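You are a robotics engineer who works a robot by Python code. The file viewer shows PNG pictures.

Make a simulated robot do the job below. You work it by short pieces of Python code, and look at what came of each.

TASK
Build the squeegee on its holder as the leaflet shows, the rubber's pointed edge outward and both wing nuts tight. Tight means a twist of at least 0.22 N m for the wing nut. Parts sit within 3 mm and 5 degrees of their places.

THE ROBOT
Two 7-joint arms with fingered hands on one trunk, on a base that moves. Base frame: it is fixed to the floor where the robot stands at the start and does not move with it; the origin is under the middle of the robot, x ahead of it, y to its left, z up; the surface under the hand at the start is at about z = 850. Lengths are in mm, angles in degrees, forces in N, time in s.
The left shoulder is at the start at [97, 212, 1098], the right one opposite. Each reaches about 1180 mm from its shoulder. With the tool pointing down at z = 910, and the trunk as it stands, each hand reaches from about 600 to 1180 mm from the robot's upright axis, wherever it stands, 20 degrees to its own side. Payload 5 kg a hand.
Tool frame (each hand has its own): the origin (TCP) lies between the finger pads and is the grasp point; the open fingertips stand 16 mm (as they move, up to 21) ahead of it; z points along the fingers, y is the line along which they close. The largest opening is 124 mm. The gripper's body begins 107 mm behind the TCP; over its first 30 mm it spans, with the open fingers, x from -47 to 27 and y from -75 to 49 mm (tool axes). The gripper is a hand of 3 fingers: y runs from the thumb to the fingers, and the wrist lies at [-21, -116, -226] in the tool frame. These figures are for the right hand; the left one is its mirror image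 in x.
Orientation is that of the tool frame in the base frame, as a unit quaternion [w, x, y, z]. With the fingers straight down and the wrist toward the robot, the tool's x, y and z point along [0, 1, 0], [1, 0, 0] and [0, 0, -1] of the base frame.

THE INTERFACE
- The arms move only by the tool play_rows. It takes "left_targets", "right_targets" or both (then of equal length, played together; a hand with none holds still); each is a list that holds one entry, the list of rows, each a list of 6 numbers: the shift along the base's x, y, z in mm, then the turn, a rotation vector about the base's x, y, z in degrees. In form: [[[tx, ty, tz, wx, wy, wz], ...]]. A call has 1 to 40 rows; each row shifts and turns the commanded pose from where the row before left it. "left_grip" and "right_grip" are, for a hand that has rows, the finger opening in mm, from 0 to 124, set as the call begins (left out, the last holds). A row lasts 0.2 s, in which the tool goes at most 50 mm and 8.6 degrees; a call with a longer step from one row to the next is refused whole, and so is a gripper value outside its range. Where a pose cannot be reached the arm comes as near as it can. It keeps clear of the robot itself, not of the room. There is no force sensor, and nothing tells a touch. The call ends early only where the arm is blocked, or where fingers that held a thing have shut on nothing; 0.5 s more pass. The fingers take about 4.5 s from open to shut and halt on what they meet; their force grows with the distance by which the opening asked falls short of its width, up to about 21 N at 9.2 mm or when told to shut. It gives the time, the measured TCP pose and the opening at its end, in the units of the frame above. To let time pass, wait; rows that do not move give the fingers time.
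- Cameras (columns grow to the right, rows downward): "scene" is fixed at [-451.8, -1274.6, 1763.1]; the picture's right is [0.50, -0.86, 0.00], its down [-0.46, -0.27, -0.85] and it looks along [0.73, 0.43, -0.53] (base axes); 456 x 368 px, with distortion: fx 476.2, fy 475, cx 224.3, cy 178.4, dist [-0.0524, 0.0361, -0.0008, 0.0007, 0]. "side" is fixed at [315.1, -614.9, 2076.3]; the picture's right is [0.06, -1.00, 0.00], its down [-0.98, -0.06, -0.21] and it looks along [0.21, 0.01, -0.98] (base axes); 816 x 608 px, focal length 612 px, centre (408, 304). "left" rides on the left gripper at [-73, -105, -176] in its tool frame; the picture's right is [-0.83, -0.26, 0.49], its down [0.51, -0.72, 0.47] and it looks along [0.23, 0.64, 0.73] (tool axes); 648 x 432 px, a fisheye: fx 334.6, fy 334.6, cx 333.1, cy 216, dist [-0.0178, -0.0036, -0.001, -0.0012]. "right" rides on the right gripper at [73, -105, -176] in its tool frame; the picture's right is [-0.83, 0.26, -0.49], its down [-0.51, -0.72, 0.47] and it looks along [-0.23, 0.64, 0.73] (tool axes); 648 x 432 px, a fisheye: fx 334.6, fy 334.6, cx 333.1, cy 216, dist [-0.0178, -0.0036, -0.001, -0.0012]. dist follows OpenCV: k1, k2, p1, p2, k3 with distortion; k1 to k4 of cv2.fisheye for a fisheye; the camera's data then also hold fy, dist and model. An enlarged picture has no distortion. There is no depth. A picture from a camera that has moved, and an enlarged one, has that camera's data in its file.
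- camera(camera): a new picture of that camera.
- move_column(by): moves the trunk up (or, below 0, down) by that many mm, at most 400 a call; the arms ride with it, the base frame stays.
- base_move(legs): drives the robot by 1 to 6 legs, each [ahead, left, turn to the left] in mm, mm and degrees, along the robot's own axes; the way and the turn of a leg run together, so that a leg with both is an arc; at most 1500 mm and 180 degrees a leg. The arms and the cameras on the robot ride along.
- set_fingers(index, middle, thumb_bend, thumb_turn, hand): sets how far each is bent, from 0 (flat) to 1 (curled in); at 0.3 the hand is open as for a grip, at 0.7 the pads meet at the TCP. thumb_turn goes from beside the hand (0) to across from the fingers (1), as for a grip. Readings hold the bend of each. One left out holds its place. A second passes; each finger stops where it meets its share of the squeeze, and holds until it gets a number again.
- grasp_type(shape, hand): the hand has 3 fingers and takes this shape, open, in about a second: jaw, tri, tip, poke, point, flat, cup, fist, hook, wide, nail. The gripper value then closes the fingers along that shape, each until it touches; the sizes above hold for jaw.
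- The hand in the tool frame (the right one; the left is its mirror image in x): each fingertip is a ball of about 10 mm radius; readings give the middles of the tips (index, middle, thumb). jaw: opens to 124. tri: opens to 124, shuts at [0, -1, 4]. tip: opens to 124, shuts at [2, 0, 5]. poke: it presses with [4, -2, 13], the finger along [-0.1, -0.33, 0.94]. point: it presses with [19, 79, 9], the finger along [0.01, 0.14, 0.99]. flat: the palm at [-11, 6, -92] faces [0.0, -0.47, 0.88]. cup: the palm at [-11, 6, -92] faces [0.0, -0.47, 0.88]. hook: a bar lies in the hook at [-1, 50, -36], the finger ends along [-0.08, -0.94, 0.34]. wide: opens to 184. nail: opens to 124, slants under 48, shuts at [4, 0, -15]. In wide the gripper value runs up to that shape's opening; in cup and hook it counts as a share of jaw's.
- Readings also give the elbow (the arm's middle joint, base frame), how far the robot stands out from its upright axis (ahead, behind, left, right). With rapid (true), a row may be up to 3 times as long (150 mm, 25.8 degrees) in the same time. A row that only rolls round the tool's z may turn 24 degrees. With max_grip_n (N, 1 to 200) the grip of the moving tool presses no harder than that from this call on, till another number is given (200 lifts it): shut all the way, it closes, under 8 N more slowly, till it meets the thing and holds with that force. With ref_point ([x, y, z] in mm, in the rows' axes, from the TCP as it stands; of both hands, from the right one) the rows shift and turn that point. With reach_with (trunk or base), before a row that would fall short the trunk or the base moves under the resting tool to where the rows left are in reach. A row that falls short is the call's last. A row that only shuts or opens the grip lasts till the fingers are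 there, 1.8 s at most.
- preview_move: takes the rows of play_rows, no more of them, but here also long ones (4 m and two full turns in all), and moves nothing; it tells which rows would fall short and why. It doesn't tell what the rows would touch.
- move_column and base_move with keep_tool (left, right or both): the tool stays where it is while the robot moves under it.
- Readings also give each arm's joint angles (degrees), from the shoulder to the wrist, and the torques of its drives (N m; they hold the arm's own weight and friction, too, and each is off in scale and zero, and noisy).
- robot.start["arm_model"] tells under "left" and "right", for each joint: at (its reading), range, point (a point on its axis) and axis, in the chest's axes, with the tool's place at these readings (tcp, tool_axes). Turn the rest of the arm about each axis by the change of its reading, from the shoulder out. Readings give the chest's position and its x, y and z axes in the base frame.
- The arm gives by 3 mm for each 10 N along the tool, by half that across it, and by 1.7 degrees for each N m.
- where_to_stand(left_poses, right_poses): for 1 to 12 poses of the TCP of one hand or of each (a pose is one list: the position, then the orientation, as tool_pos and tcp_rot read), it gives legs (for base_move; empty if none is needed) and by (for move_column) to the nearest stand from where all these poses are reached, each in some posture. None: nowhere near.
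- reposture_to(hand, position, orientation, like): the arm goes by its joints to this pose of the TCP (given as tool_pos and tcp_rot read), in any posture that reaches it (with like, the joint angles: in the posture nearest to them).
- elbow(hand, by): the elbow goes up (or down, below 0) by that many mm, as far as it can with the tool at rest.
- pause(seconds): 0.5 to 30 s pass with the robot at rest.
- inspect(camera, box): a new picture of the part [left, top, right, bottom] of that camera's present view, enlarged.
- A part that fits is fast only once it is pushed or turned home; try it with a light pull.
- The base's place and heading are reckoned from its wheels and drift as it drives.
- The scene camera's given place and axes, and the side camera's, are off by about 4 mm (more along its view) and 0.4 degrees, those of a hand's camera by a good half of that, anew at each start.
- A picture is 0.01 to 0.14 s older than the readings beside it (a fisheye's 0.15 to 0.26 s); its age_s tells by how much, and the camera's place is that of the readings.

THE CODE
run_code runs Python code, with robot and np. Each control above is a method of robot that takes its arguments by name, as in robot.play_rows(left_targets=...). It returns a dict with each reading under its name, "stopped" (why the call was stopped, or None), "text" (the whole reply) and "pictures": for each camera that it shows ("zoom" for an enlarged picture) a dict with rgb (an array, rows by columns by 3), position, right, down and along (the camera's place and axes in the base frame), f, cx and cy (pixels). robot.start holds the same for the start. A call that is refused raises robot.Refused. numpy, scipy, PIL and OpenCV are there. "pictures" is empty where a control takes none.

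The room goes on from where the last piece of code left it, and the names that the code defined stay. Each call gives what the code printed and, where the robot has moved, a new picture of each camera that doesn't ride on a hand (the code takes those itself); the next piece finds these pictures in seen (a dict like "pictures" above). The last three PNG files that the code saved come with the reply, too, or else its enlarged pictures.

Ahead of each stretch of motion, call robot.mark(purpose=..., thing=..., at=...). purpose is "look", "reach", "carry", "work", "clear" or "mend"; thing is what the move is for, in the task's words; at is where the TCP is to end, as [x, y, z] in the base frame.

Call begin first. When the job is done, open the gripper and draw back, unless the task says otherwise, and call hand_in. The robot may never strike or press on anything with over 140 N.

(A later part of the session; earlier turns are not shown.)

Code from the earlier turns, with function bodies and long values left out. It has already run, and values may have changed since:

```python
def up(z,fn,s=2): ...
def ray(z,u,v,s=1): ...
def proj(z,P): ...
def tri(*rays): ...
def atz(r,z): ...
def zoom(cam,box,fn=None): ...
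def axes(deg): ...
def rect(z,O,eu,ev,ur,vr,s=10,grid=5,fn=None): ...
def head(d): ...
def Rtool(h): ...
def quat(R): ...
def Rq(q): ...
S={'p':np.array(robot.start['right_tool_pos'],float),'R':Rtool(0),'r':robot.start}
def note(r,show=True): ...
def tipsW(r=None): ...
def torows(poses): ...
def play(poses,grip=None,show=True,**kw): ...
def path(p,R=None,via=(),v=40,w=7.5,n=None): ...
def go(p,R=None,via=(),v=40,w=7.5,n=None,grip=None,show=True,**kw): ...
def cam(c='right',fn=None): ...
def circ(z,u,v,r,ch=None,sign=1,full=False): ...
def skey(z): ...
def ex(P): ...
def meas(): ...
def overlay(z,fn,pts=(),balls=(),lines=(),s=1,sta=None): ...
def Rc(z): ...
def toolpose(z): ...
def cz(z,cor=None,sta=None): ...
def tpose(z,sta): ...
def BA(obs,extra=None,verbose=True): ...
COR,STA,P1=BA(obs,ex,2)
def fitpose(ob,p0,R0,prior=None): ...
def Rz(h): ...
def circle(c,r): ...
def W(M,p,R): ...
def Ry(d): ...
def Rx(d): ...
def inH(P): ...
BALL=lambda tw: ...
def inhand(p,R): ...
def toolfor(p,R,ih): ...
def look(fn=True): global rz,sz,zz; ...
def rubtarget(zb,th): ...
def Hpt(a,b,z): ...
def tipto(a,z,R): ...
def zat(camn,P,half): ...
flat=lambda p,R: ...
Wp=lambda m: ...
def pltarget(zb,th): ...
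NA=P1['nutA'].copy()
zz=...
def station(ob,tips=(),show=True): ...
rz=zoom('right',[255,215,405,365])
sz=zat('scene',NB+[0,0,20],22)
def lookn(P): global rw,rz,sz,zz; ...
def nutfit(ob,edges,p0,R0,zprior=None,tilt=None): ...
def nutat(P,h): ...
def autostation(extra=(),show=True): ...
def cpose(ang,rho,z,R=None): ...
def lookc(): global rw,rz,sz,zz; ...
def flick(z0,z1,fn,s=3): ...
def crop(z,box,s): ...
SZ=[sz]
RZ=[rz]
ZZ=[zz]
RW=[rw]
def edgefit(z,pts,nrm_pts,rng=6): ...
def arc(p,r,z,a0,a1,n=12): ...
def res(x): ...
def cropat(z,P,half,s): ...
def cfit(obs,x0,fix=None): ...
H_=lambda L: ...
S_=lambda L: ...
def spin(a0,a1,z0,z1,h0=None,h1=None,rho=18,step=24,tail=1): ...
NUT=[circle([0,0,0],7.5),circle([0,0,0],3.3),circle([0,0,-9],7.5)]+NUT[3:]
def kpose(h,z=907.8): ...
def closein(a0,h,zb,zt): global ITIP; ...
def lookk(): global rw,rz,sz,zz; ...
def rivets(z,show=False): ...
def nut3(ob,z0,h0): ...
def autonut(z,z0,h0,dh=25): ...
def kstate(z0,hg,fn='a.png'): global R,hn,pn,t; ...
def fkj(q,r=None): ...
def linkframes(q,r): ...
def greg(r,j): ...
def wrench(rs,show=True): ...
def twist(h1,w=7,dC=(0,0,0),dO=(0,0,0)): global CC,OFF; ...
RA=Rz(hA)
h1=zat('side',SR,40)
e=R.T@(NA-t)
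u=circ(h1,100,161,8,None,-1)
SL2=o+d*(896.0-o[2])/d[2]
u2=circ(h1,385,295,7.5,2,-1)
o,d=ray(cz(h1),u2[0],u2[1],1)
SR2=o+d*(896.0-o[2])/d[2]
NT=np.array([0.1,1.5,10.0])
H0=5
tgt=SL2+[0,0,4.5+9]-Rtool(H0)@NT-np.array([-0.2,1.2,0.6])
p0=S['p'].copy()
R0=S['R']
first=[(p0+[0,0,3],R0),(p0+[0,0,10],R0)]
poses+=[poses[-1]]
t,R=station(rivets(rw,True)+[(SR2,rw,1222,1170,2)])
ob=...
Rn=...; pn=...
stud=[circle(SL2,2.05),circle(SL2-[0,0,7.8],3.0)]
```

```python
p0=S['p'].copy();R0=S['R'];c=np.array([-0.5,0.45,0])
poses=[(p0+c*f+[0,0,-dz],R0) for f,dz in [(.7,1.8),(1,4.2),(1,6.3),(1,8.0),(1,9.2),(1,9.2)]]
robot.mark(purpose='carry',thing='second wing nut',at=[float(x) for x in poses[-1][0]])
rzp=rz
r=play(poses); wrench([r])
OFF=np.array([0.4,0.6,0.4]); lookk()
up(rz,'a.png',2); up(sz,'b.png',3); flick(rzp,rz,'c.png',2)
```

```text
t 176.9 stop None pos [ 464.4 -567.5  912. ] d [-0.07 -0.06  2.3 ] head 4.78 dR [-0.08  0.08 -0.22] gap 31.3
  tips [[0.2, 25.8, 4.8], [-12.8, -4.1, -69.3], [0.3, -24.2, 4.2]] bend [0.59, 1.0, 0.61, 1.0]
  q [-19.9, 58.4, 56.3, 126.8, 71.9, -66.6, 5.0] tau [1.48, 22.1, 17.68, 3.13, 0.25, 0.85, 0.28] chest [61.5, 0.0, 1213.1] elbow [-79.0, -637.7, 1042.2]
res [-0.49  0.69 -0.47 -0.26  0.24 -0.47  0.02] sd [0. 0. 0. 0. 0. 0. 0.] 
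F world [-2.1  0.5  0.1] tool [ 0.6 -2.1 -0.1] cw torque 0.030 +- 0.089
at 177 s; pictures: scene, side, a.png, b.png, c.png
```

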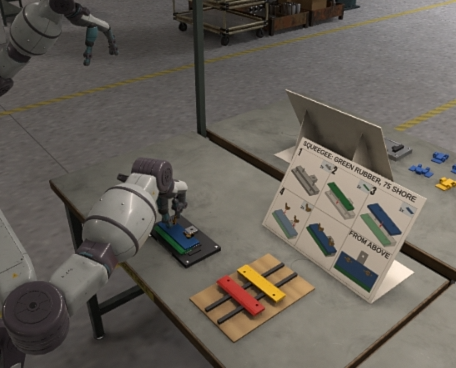

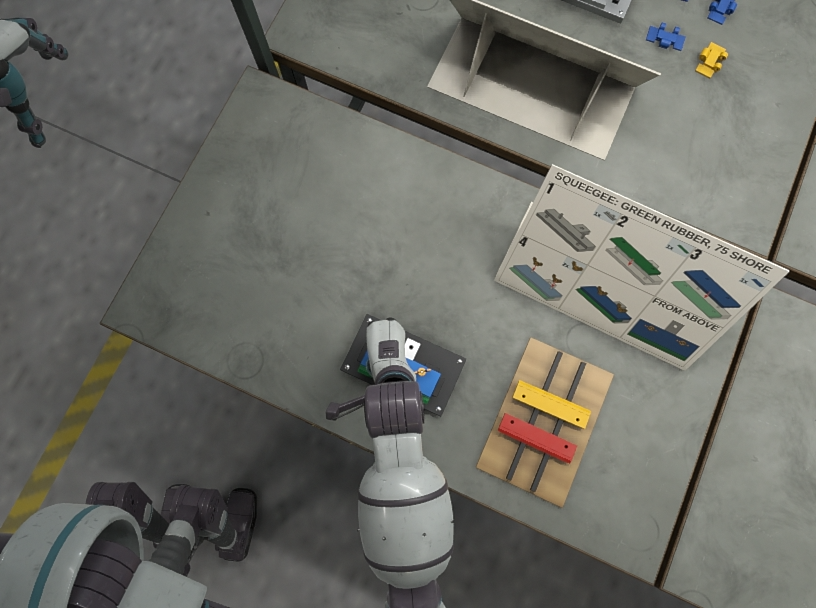

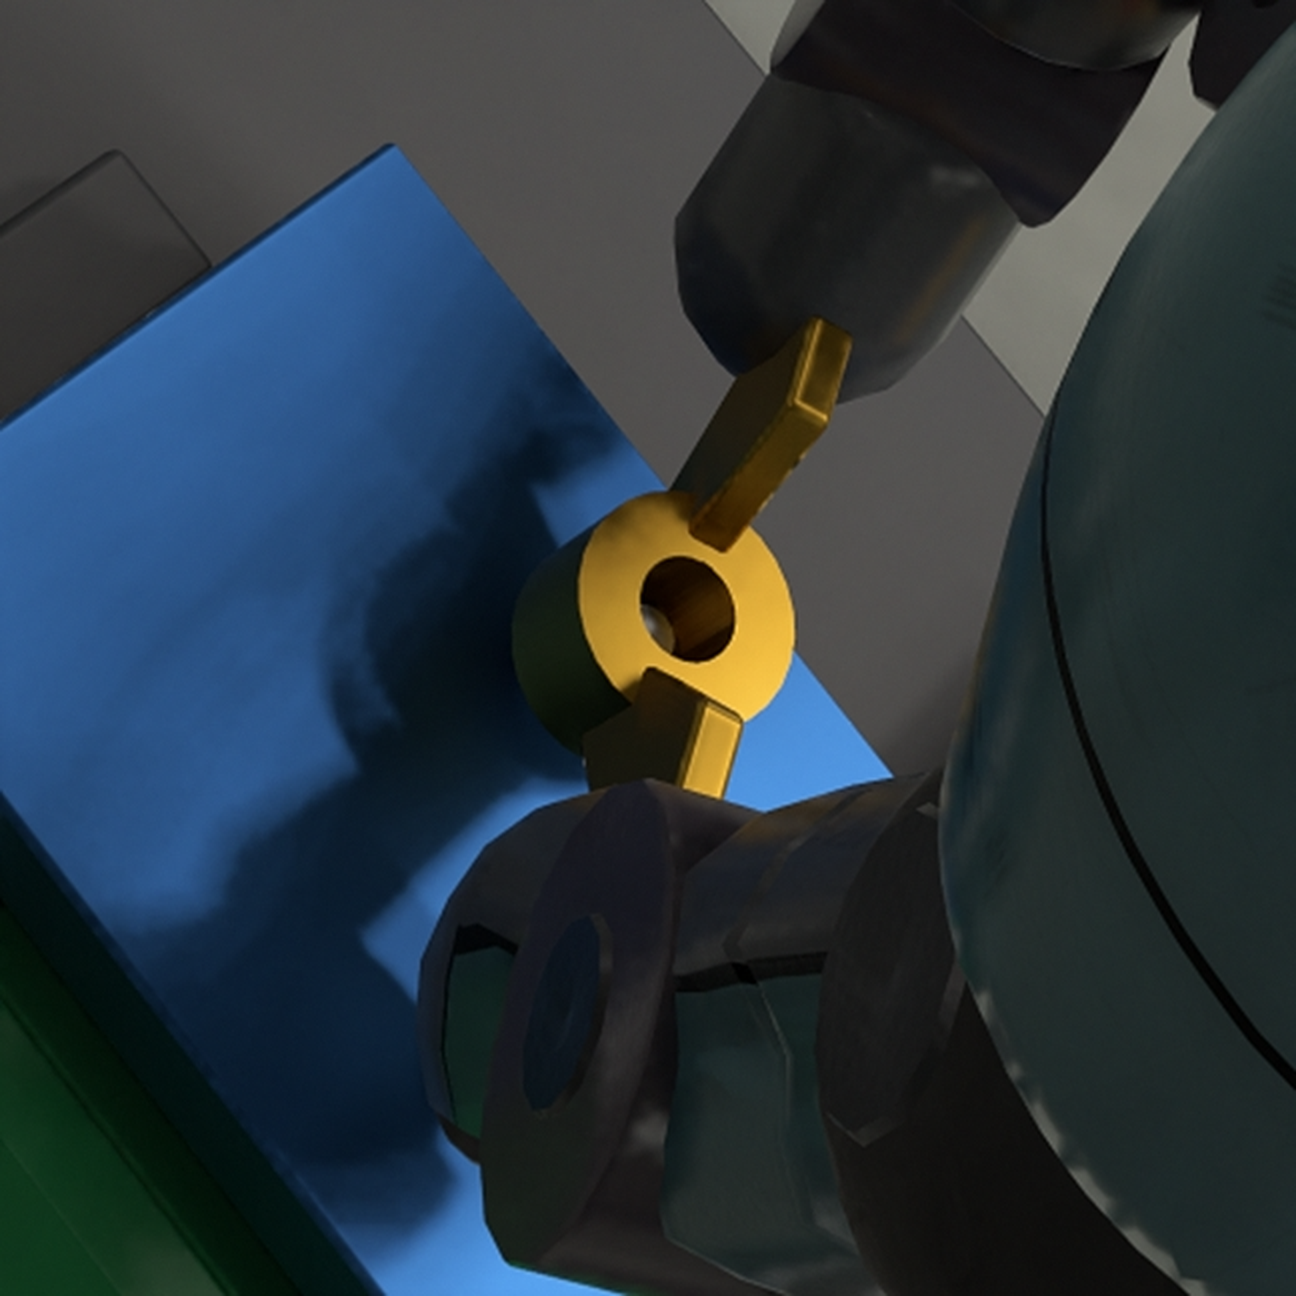

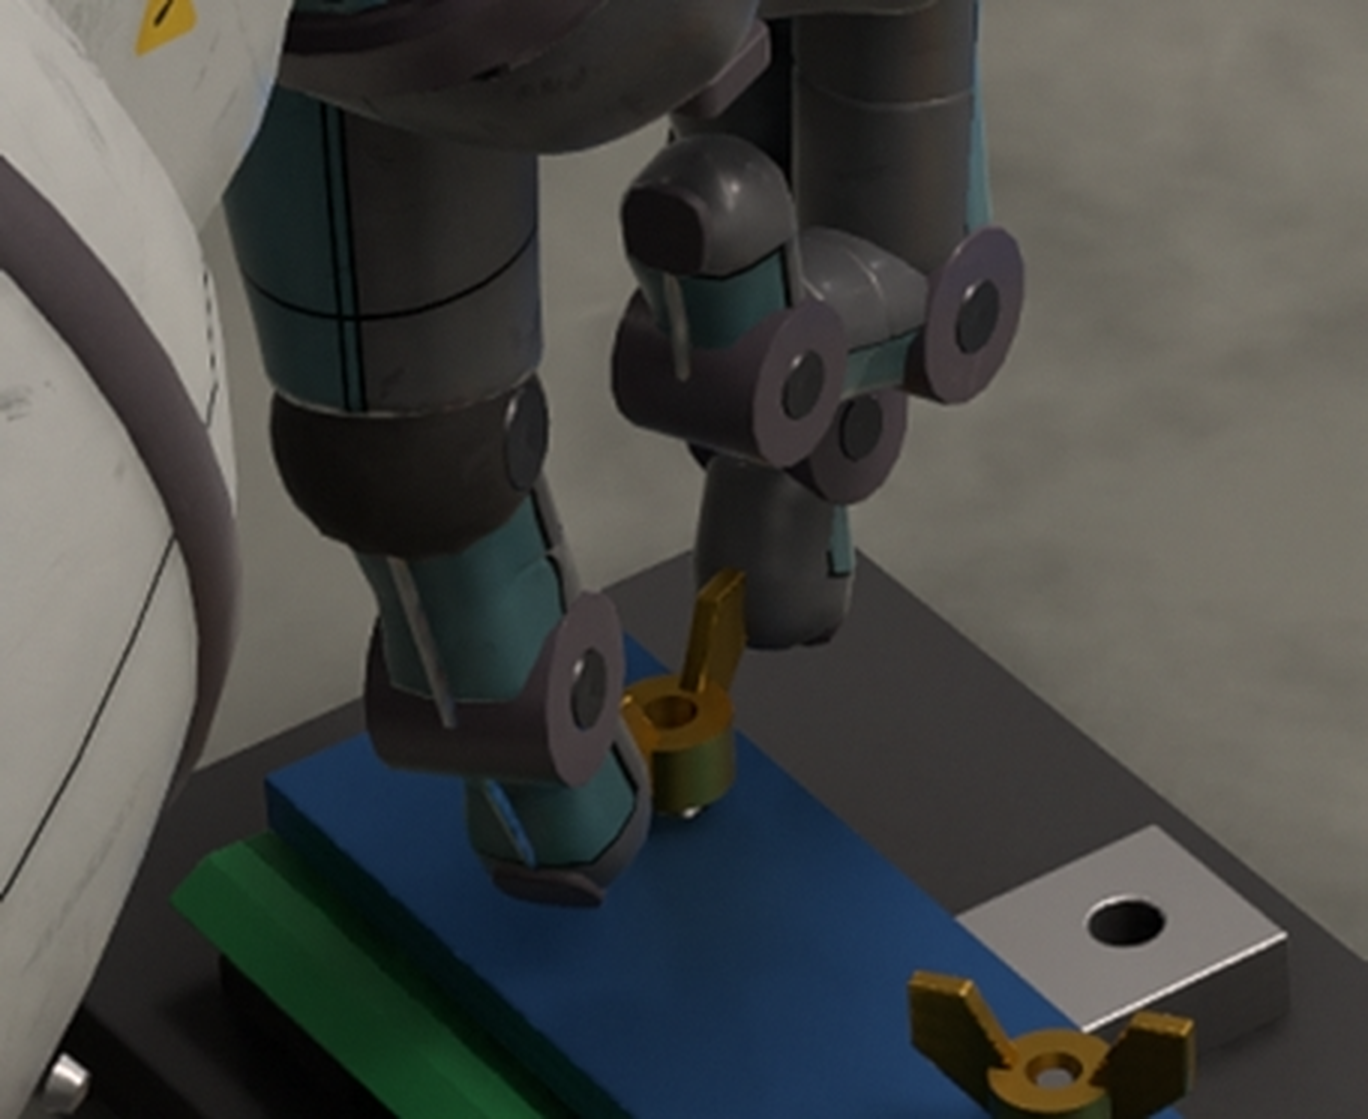

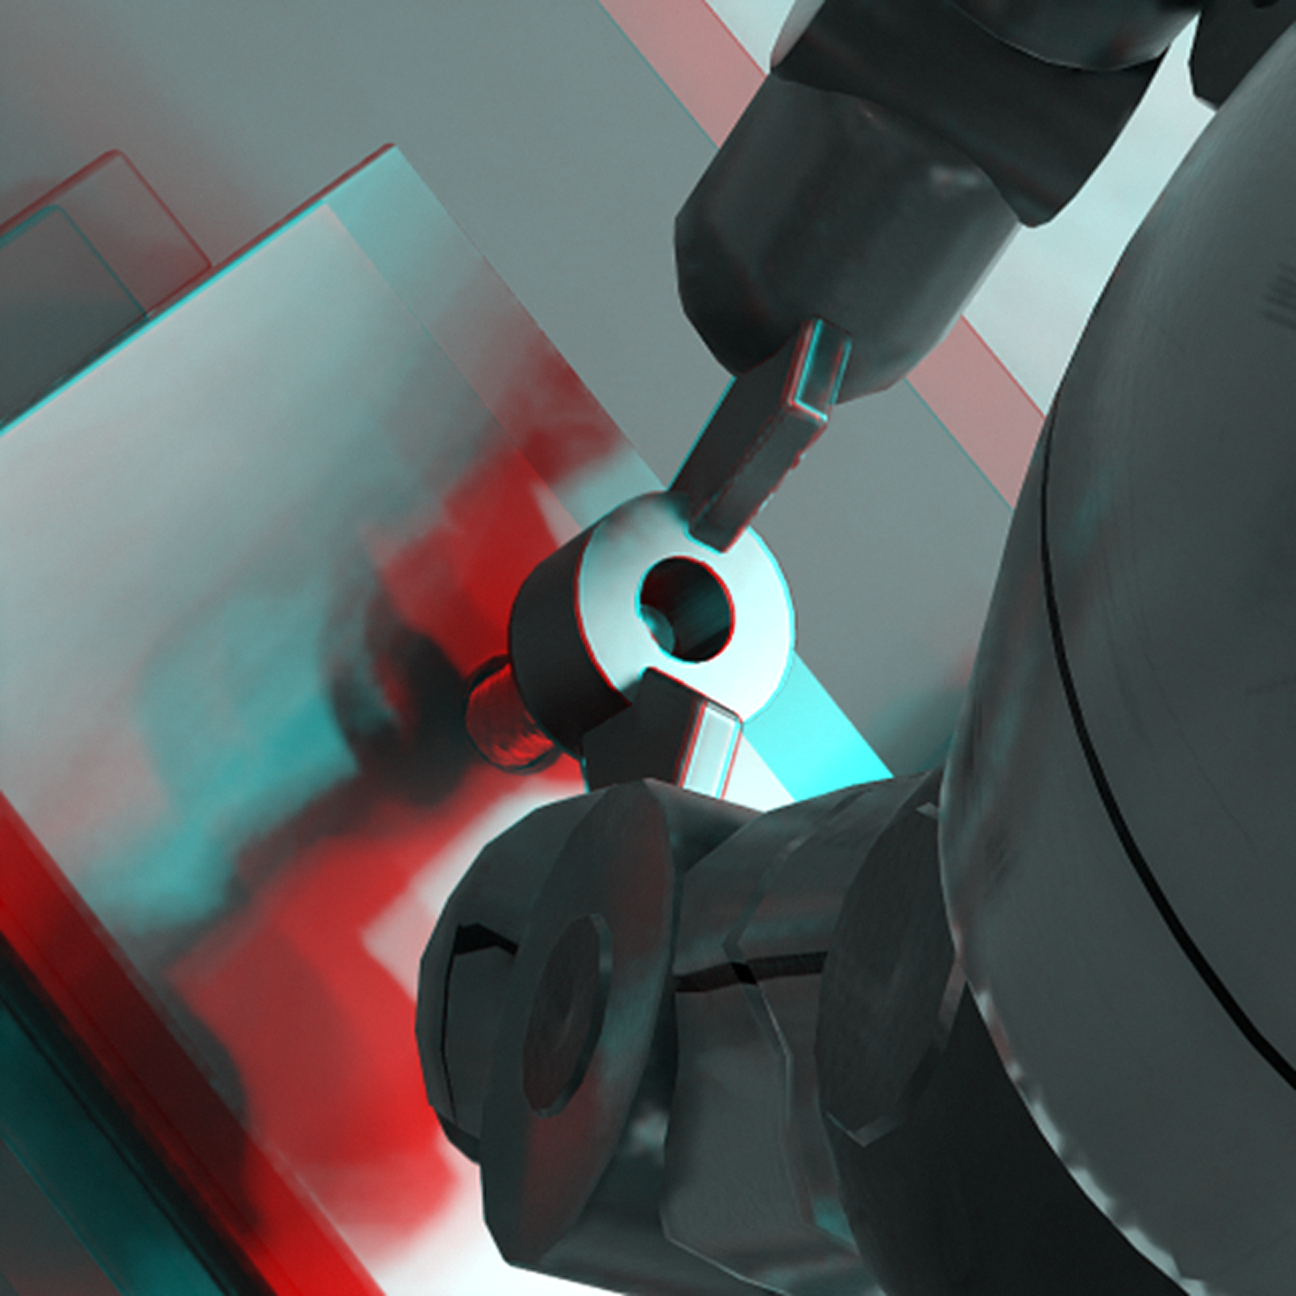

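```python
t,R=station(rivets(rw)+[(SL2+[0,0,5.55],rz,687.5,608.5,2)])
AX=SL2.copy(); OFF=t-S['p']; CC=R.T@(SL2-t); CC[2]=0; ZK=t[2]-0.3; print(OFF,CC,ZK,kpose(5,ZK)[0]-S['p'],autonut(rz,901.55,5,10))
poses=twist(-19,w=6,dO=(0.5,0.5,0))
robot.mark(purpose='work',thing='wing nut on the left stud',at=[float(x) for x in poses[-1][0]])
rzp=rz
r=play(poses); wrench([r])
lookk(); kstate(901.5,-17)
up(sz,'b.png',3); flick(rzp,rz,'c.png',2)
```

```text
station [ 1.48 -0.4   0.52  0.01  0.03  0.05] res [ 0.1  -0.01 -0.3   0.03  0.26 -0.07] 
 true-cmd [0.24 0.59 0.53] [-0.1   0.21 -0.15]
[0.24 0.59 0.53] [0.28 1.62 0.  ] 909.9262497023177 [-0.05 -0.03 -0.3 ] (array([ 466.08, -566.38,  901.55]), np.float64(5.569527024271009), np.float64(47.38658041221347))
t 178.2 stop None pos [ 464.2 -567.3  912. ] d [ 0.31 -0.02  2.6 ] head -19.12 dR [ 0.2  -0.28 -0.12] gap 31.6
  tips [[1.2, 24.7, 4.9], [-12.8, -4.1, -69.3], [0.3, -24.2, 4.2]] bend [0.59, 1.0, 0.61, 1.0]
  q [-18.7, 58.4, 53.7, 132.6, 54.2, -73.2, 35.6] tau [0.6, 20.91, 17.72, 2.3, -0.72, 1.17, 0.03] chest [62.0, 0.2, 1212.1] elbow [-75.5, -636.1, 1037.2]
res [-1.52  0.08  0.22 -1.23 -0.16  0.01 -0.23] sd [0. 0. 0. 0. 0. 0. 0.] 
F world [ 1.3 -1.3 -2.6] tool [-0.8  1.7  2.6] cw torque -0.234 +- 0.085
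riv ['rivFL', 'rivBL'] true-cmd [ 0.83  0.76 -0.15] hand -18.92 (cmd -19.00) nut [ 465.69 -566.15  901.5 ] wing -15.8 lead -3.2 q 43 nut in tool [0.63 0.79 7.75]
  tips in nut [[23.9, -0.8, 2.9], [-25.0, 1.0, 3.5]]
at 178 s; pictures: scene, side, a.png, b.png, c.png
```

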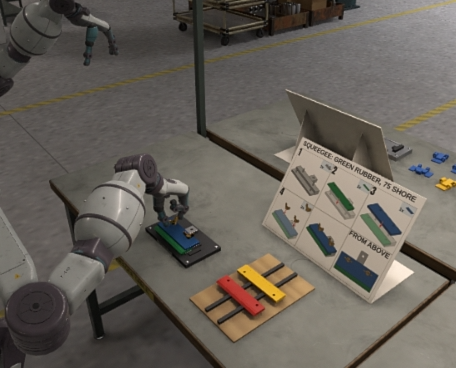

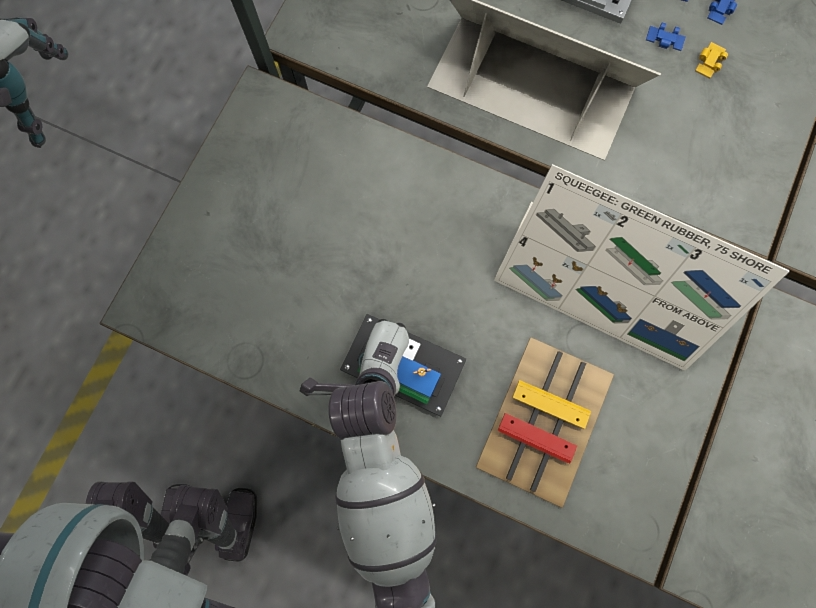

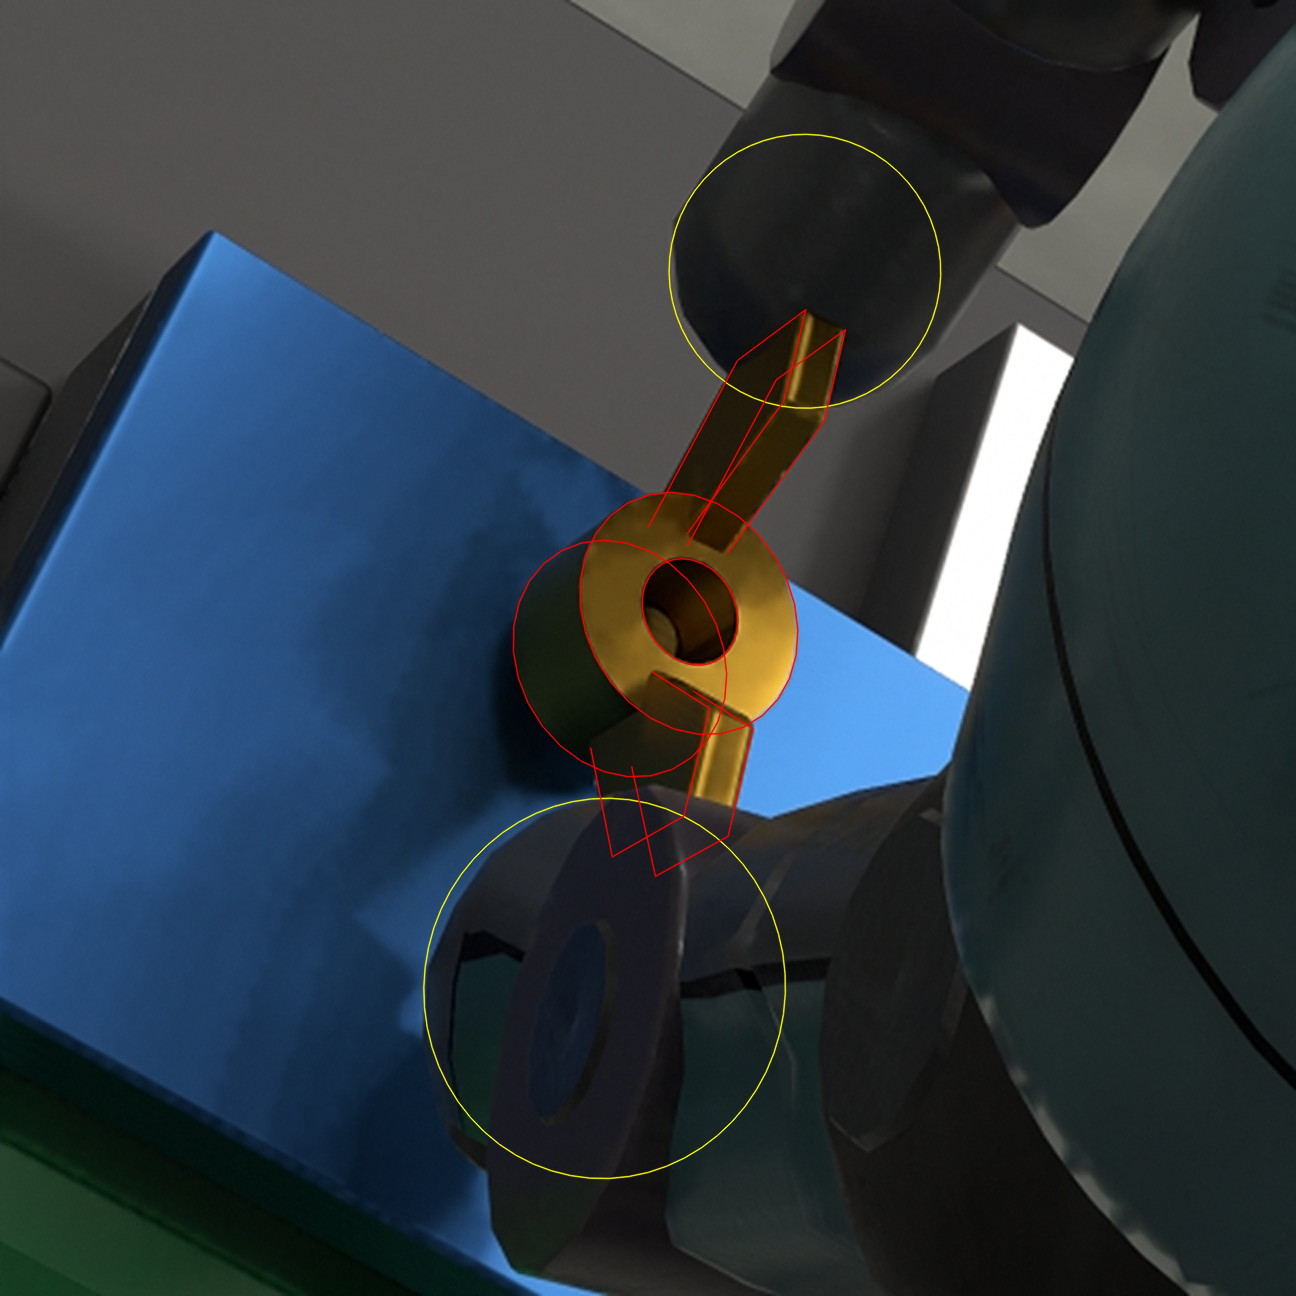

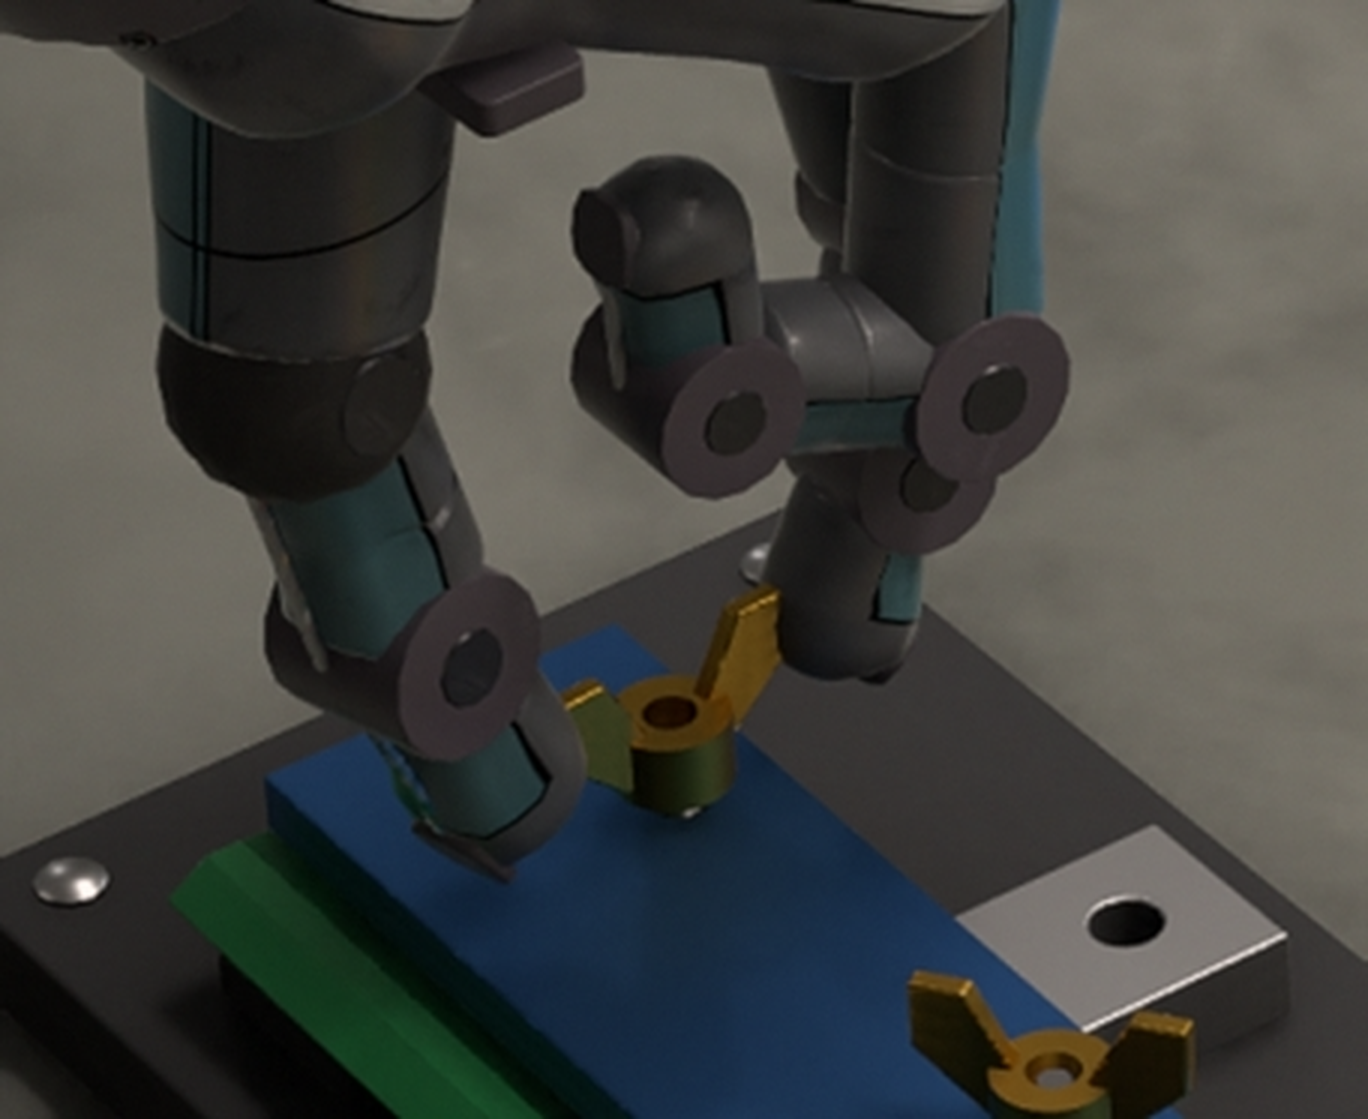

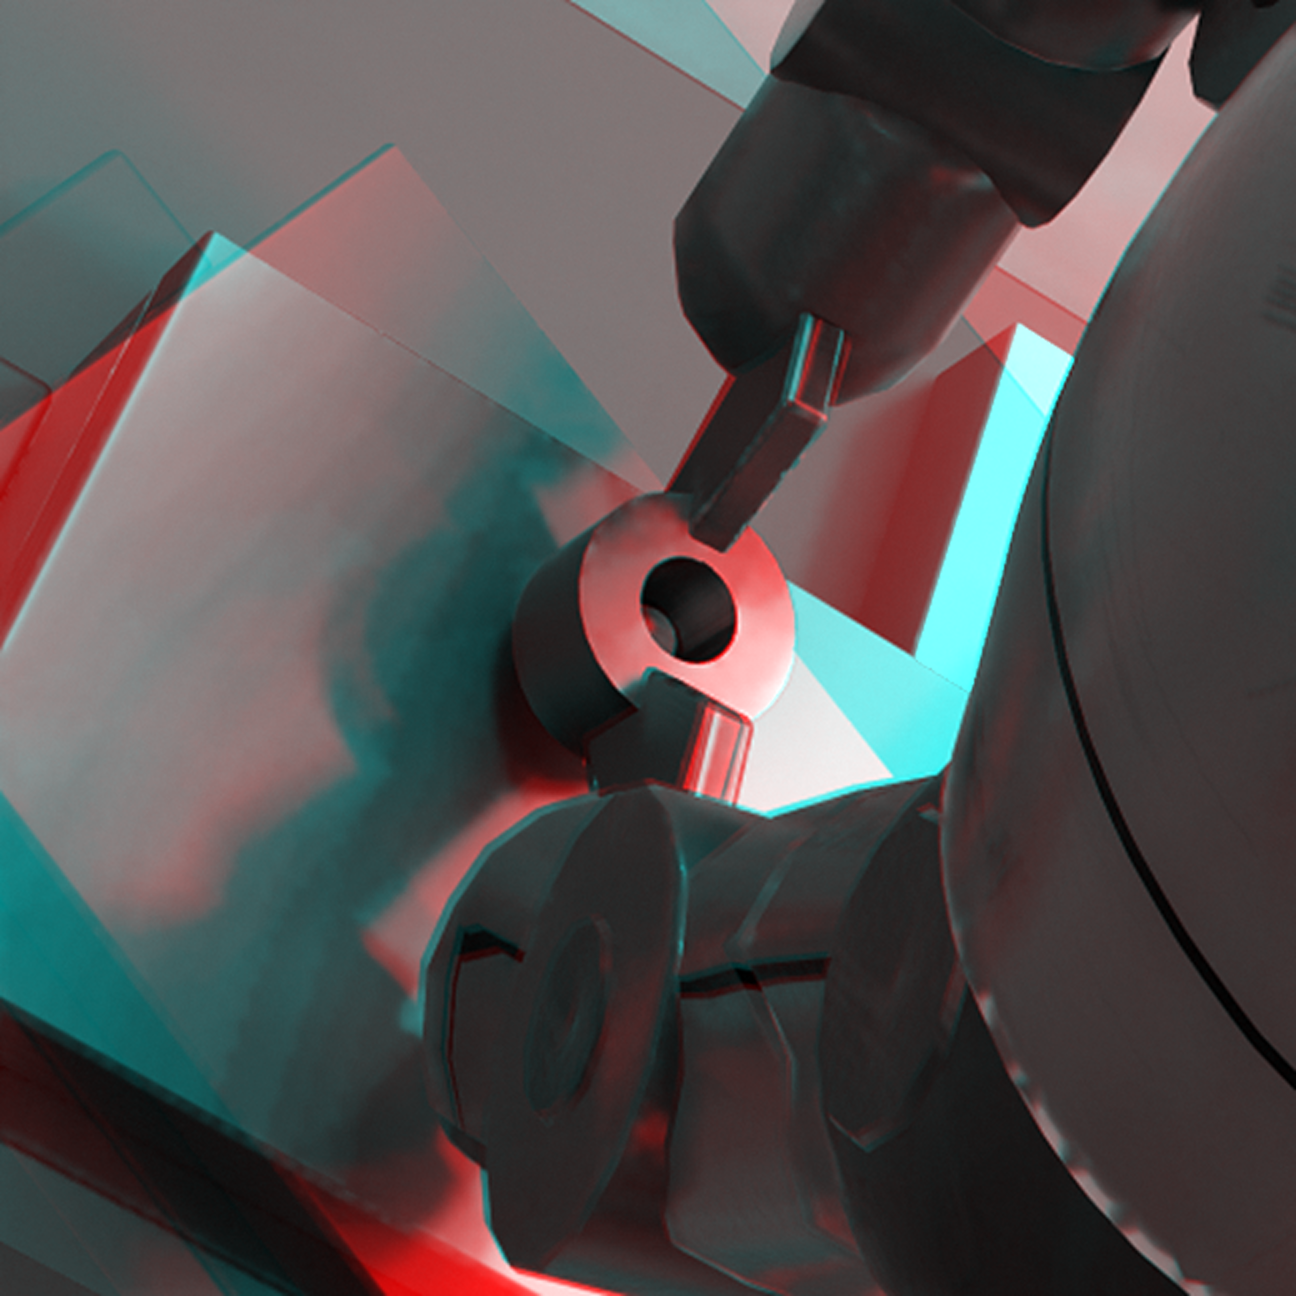

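```python
OFF=np.array([0.5,0.8,0.5]); AX=np.array([466.3,-566.0,0.]); I0=np.array([0.3,32.8,5.0]); poses=[]
for a,rho,z,iy in [(-18,27,905.3,28),(-22,29.5,906.2,30.7),(-31,30.5,907.1,32.5),(-46,29.5,907.7,32.8),(-64,27,907.8,32.8),(-84,23.5,907.8,32.8),(-106,20.5,907.8,32.8),(-128,18.5,907.8,32.8),(-148,18,907.8,32.8),(-166,18,907.8,32.8),(-186,18,907.7,32.8)]:
    ITIP=np.array([0.3,iy,5.0]); poses.append(cpose(a,rho,z,Rtool(-19+34*(a+17)/(-643))))
ITIP=I0
for a in list(np.linspace(-186,-636,20)[1:])+[-652,-660,-660]:
    poses.append(cpose(a,18,907.7-1.4*(a+186)/(-474),Rtool(-19+34*(a+17)/(-643))))
def clear(poses):
    th=np.array([p+OFF+R@[-0.5,-34,3.5] for p,R in poses]); print(len(poses),'thumb to own nut',np.linalg.norm(th[:,:2]-AX[:2],axis=1).min().round(1),'to other nut',np.linalg.norm(th[:,:2]-SR2[:2],axis=1).min().round(1))
clear(poses); print(np.array(torows(poses))[:12].round(1))
robot.mark(purpose='work',thing='wing nut on the left stud',at=[float(x) for x in poses[-1][0]])
r=play(poses,grip=45,max_grip_n=200)
lookc(); SZ.append(sz);RZ.append(rz);ZZ.append(zz);RW.append(rw)
kstate(900.0,25); up(sz,'b.png',3); up(rw,'c.png',2)
```

```text
33 thumb to own nut 35.0 to other nut 62.3
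[[ 1.   0.9  0.4  0.   0.   0.1]
 [-0.9 -1.9  0.9  0.   0.   0.2]
 [-3.  -4.3  0.9  0.   0.   0.5]
 [-6.1 -5.9  0.6  0.   0.   0.8]
 [-8.8 -3.6  0.1  0.   0.   1. ]
 [-9.5  0.3  0.   0.   0.   1.1]
 [-8.3  3.   0.   0.   0.   1.2]
 [-5.9  4.5  0.   0.   0.   1.2]
 [-4.   4.4  0.   0.   0.   1.1]
 [-2.3  4.6  0.   0.   0.   1. ]
 [-0.5  5.6 -0.1  0.   0.   1.1]
 [ 2.2  6.3 -0.1  0.   0.   1.3]]
t 185.2 stop None pos [ 443.2 -559.7  910.5] d [ 0.    0.29 -0.3 ] head 14.95 dR [ 0.02 -0.16 -0.05] gap 46.2
  tips [[-0.5, 33.8, 5.1], [-13.6, -4.3, -56.3], [0.2, -33.2, 3.5]] bend [0.54, 0.93, 0.56, 1.0]
  q [-21.1, 56.5, 58.8, 126.5, 80.1, -67.3, -8.5] tau [1.52, 20.92, 19.48, 3.51, -0.14, 1.56, 0.34] chest [61.9, 0.4, 1211.8] elbow [-95.2, -626.2, 1037.5]
riv ['rivFL', 'rivBL'] true-cmd [ 0.6   0.69 -1.42] hand 15.03 (cmd 15.00) nut [ 466.37 -565.2   900.  ] wing 22.3 lead -7.2 q 47 nut in tool [-11.53  20.26   9.44]
  tips in nut [[14.8, 9.2, 4.3], [-51.6, 18.4, 5.8]]
at 185 s; pictures: scene, side, a.png, b.png, c.png
```

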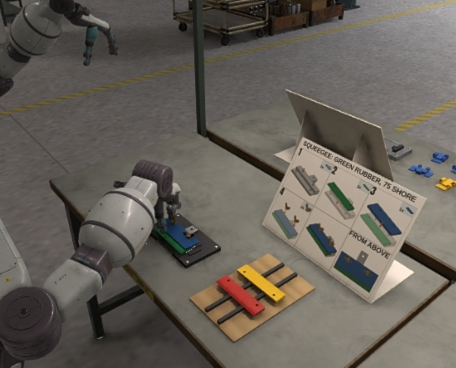

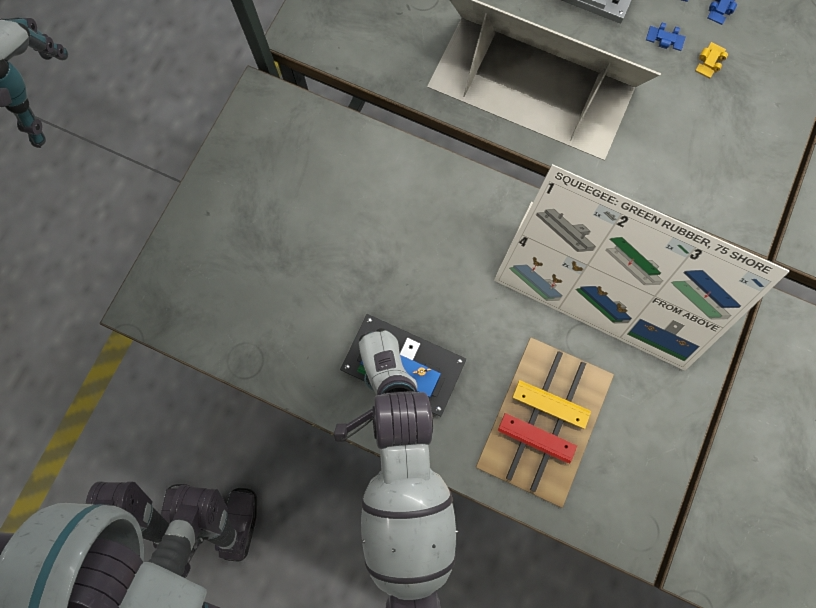

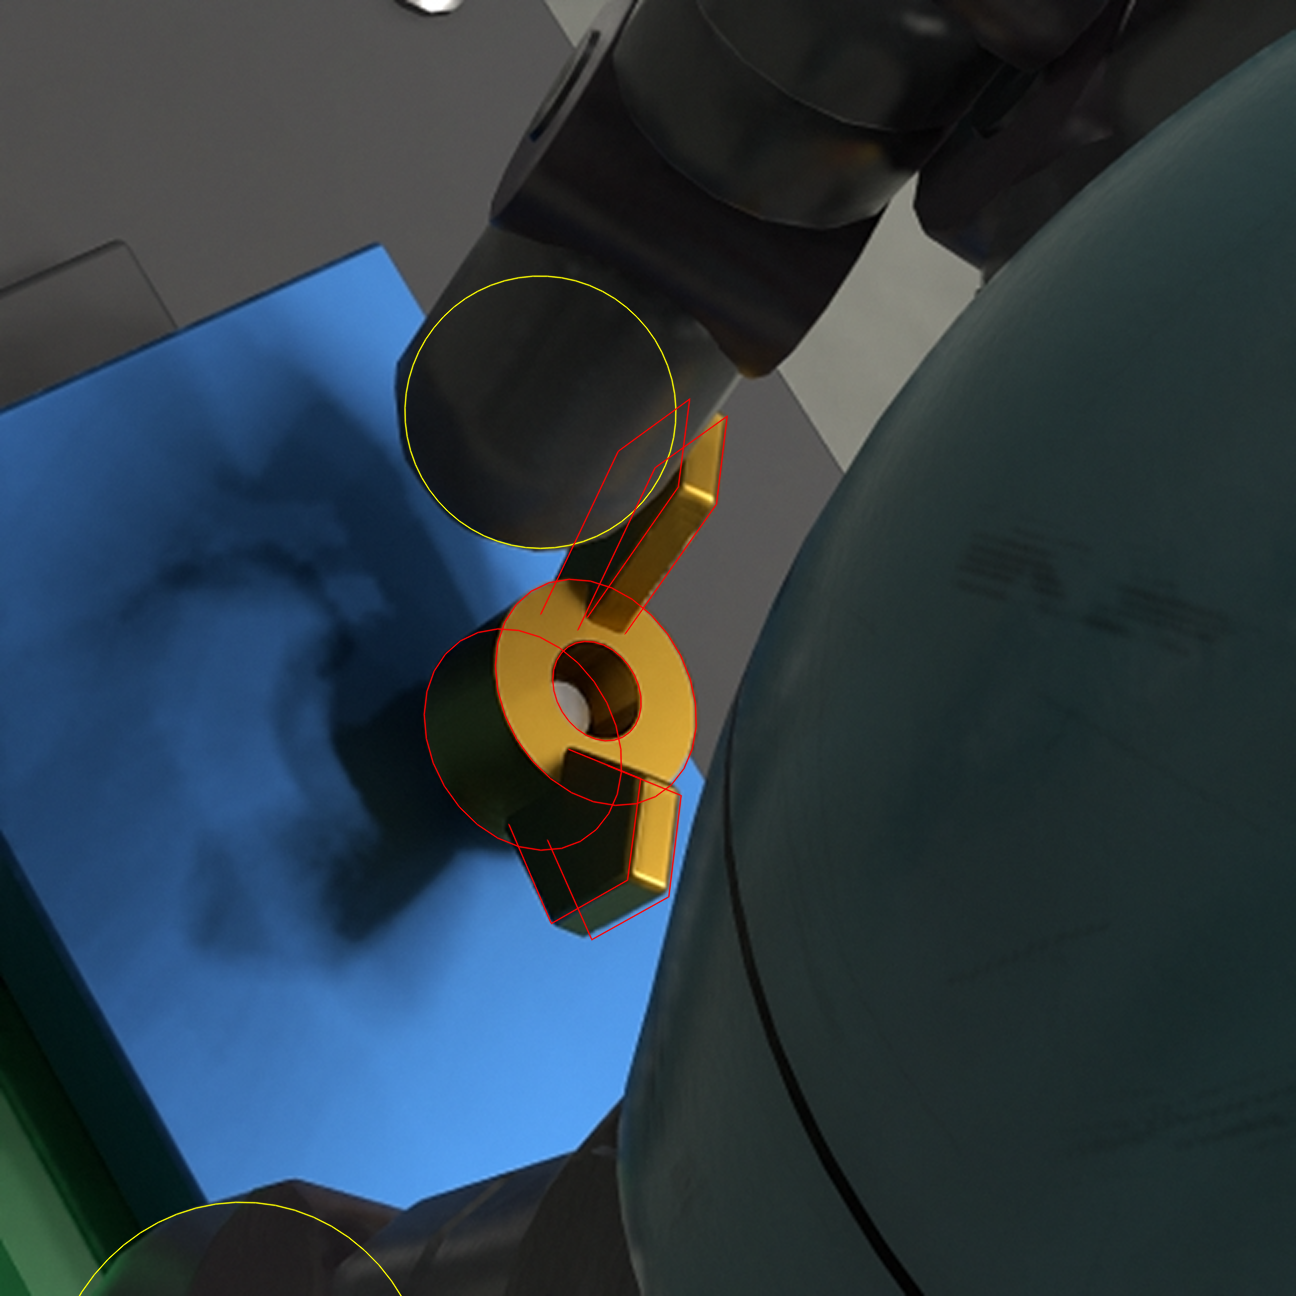

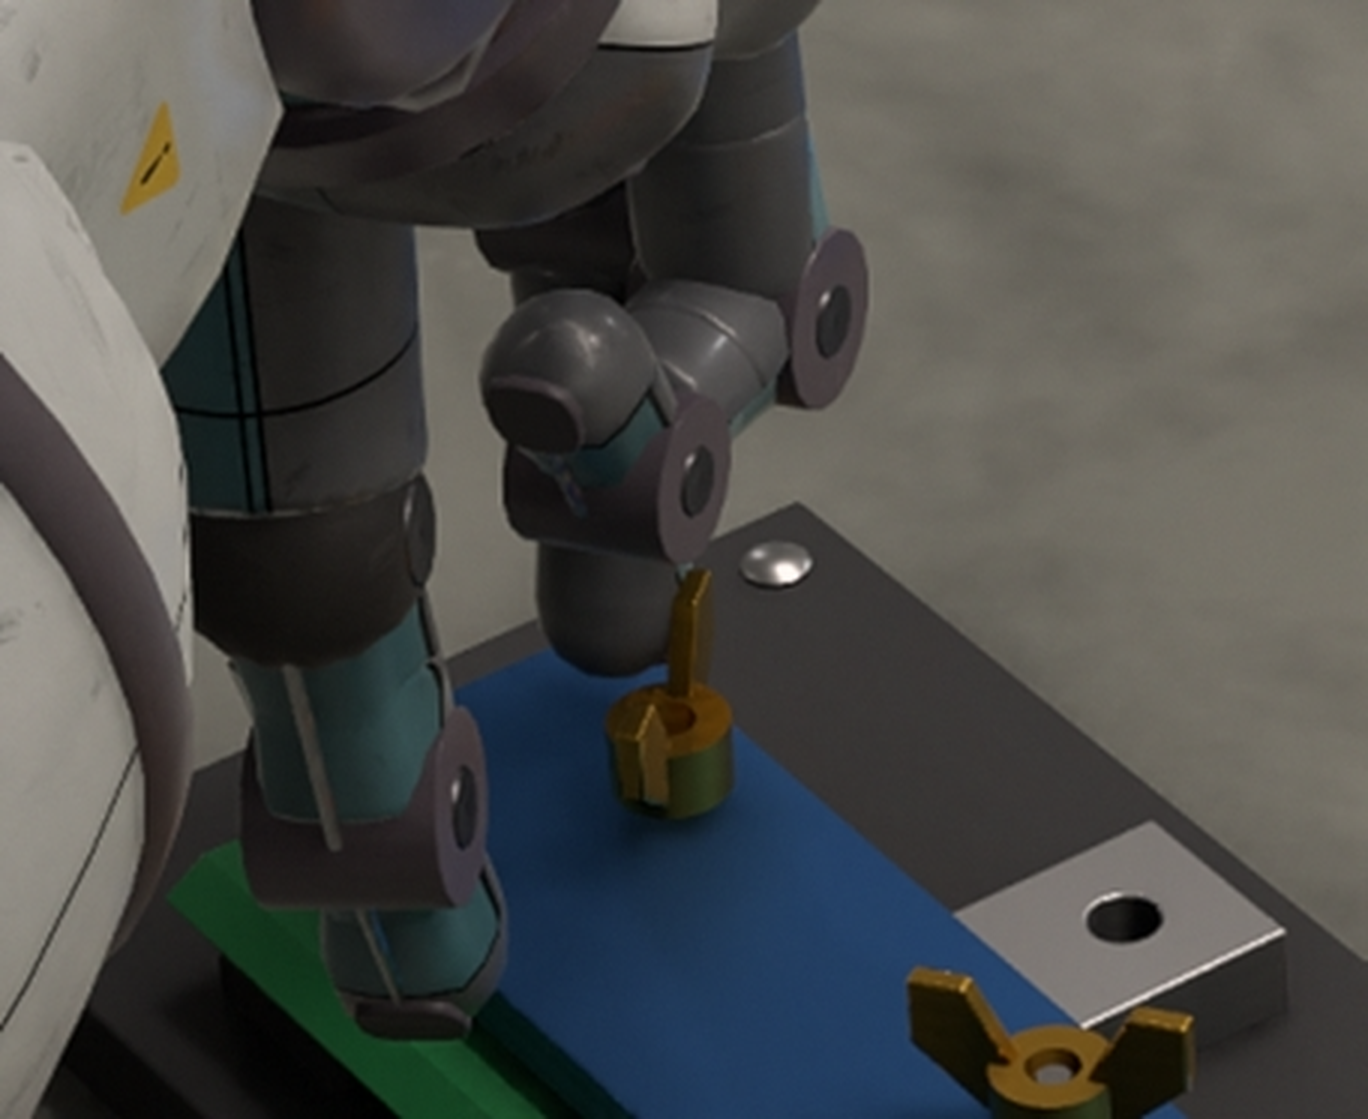

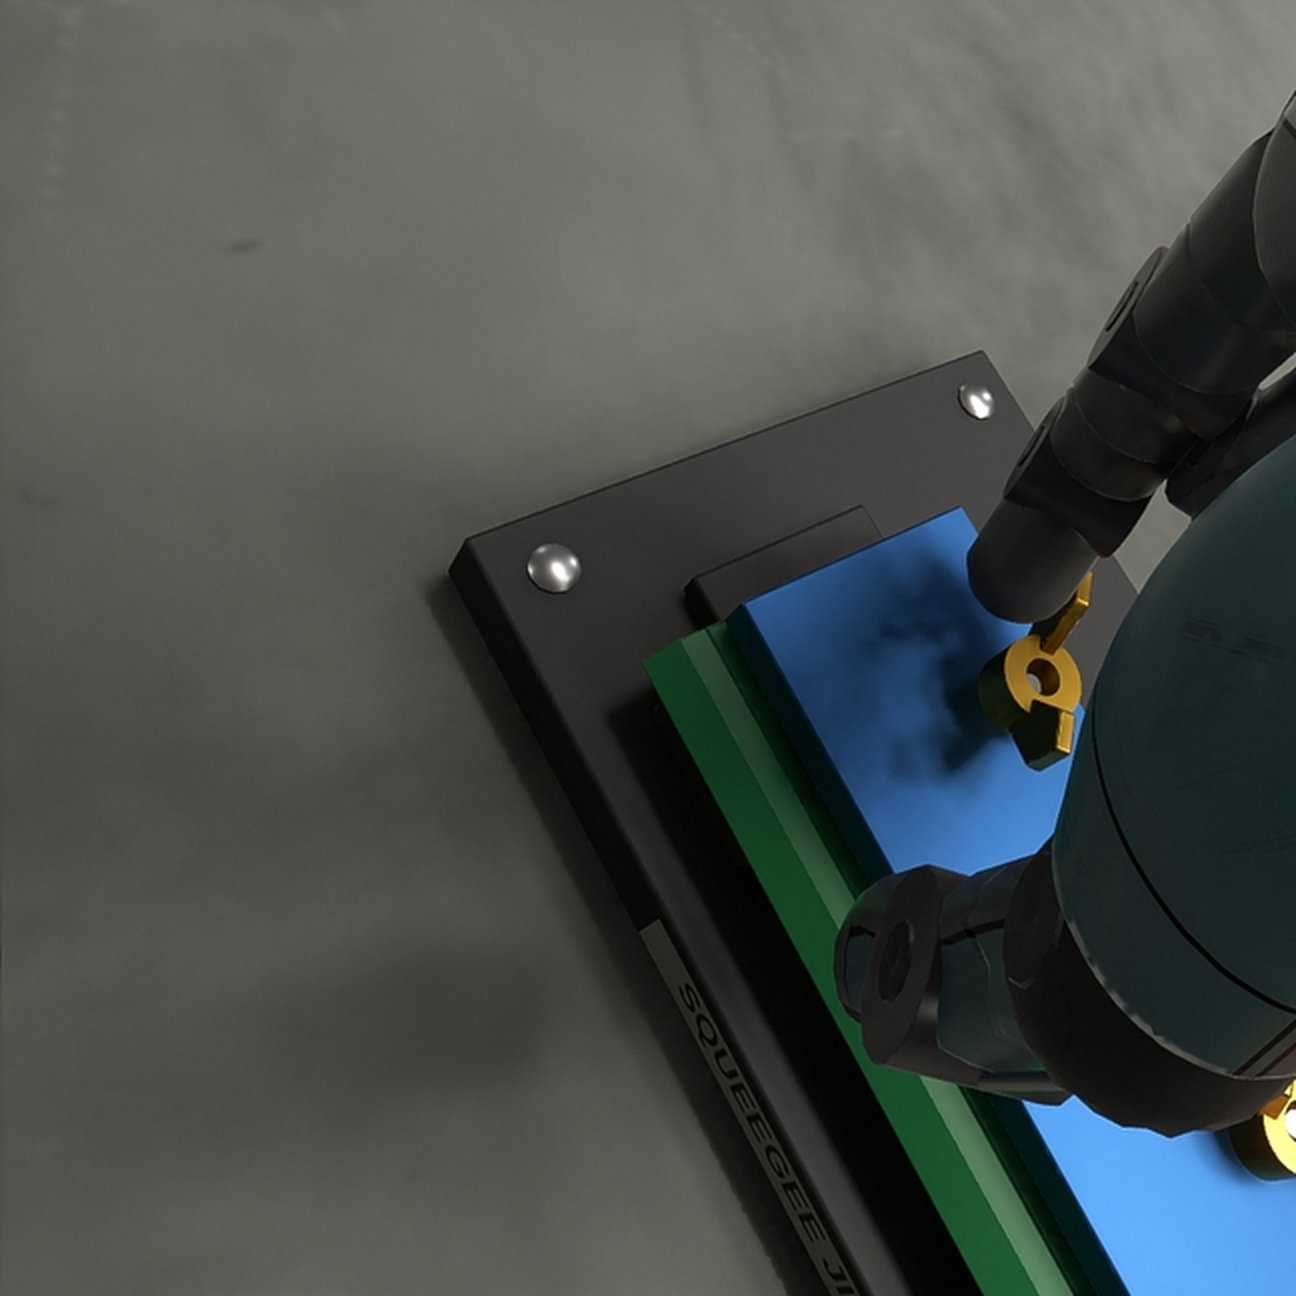

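```python
def depth(z,p,d0):
    hc=head(cz(z,None,STA)['position']-p)+180
    e1=edgefit(z,arc(p,3.3,0,0,345,24),None,3); e2=edgefit(z,arc(p,2.05,-d0,hc-55,hc+55,10),None,4)
    a,s1=cfit([(z,u,v) for u,v,_,_ in e1],[p[0],p[1],p[2],3.3],{2:p[2]})
    b,s2=cfit([(z,u,v) for u,v,_,_ in e2],[a[0],a[1],p[2]-d0,2.05],{0:a[0],1:a[1],3:2.05})
    return round(p[2]-b[2],3),a.round(2),round(s1,3),round(s2,3)
print('now',depth(rz,pn,4.0))
print('first nut at 344 deg',depth(RZ[0],np.array([437.97,-640.41,900.54]),4.5))
print('first nut at 706 deg',depth(RZ[1],np.array([437.93,-640.19,899.64]),3.5))
print('first nut at 1394 deg',depth(RZ[2],np.array([438.44,-639.83,897.73]),1.6))
```

```text
now (np.float64(4.06), array([ 466.37, -565.1 ,  900.  ,    3.29]), np.float64(0.014), np.float64(0.022))
first nut at 344 deg (np.float64(4.579), array([ 438.07, -640.41,  900.54,    3.31]), np.float64(0.015), np.float64(0.021))
first nut at 706 deg (np.float64(3.53), array([ 437.92, -640.18,  899.64,    3.3 ]), np.float64(0.021), np.float64(0.014))
first nut at 1394 deg (np.float64(1.651), array([ 438.39, -639.83,  897.73,    3.29]), np.float64(0.093), np.float64(0.025))
at 185 s; pictures: none, as the robot has not moved
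```

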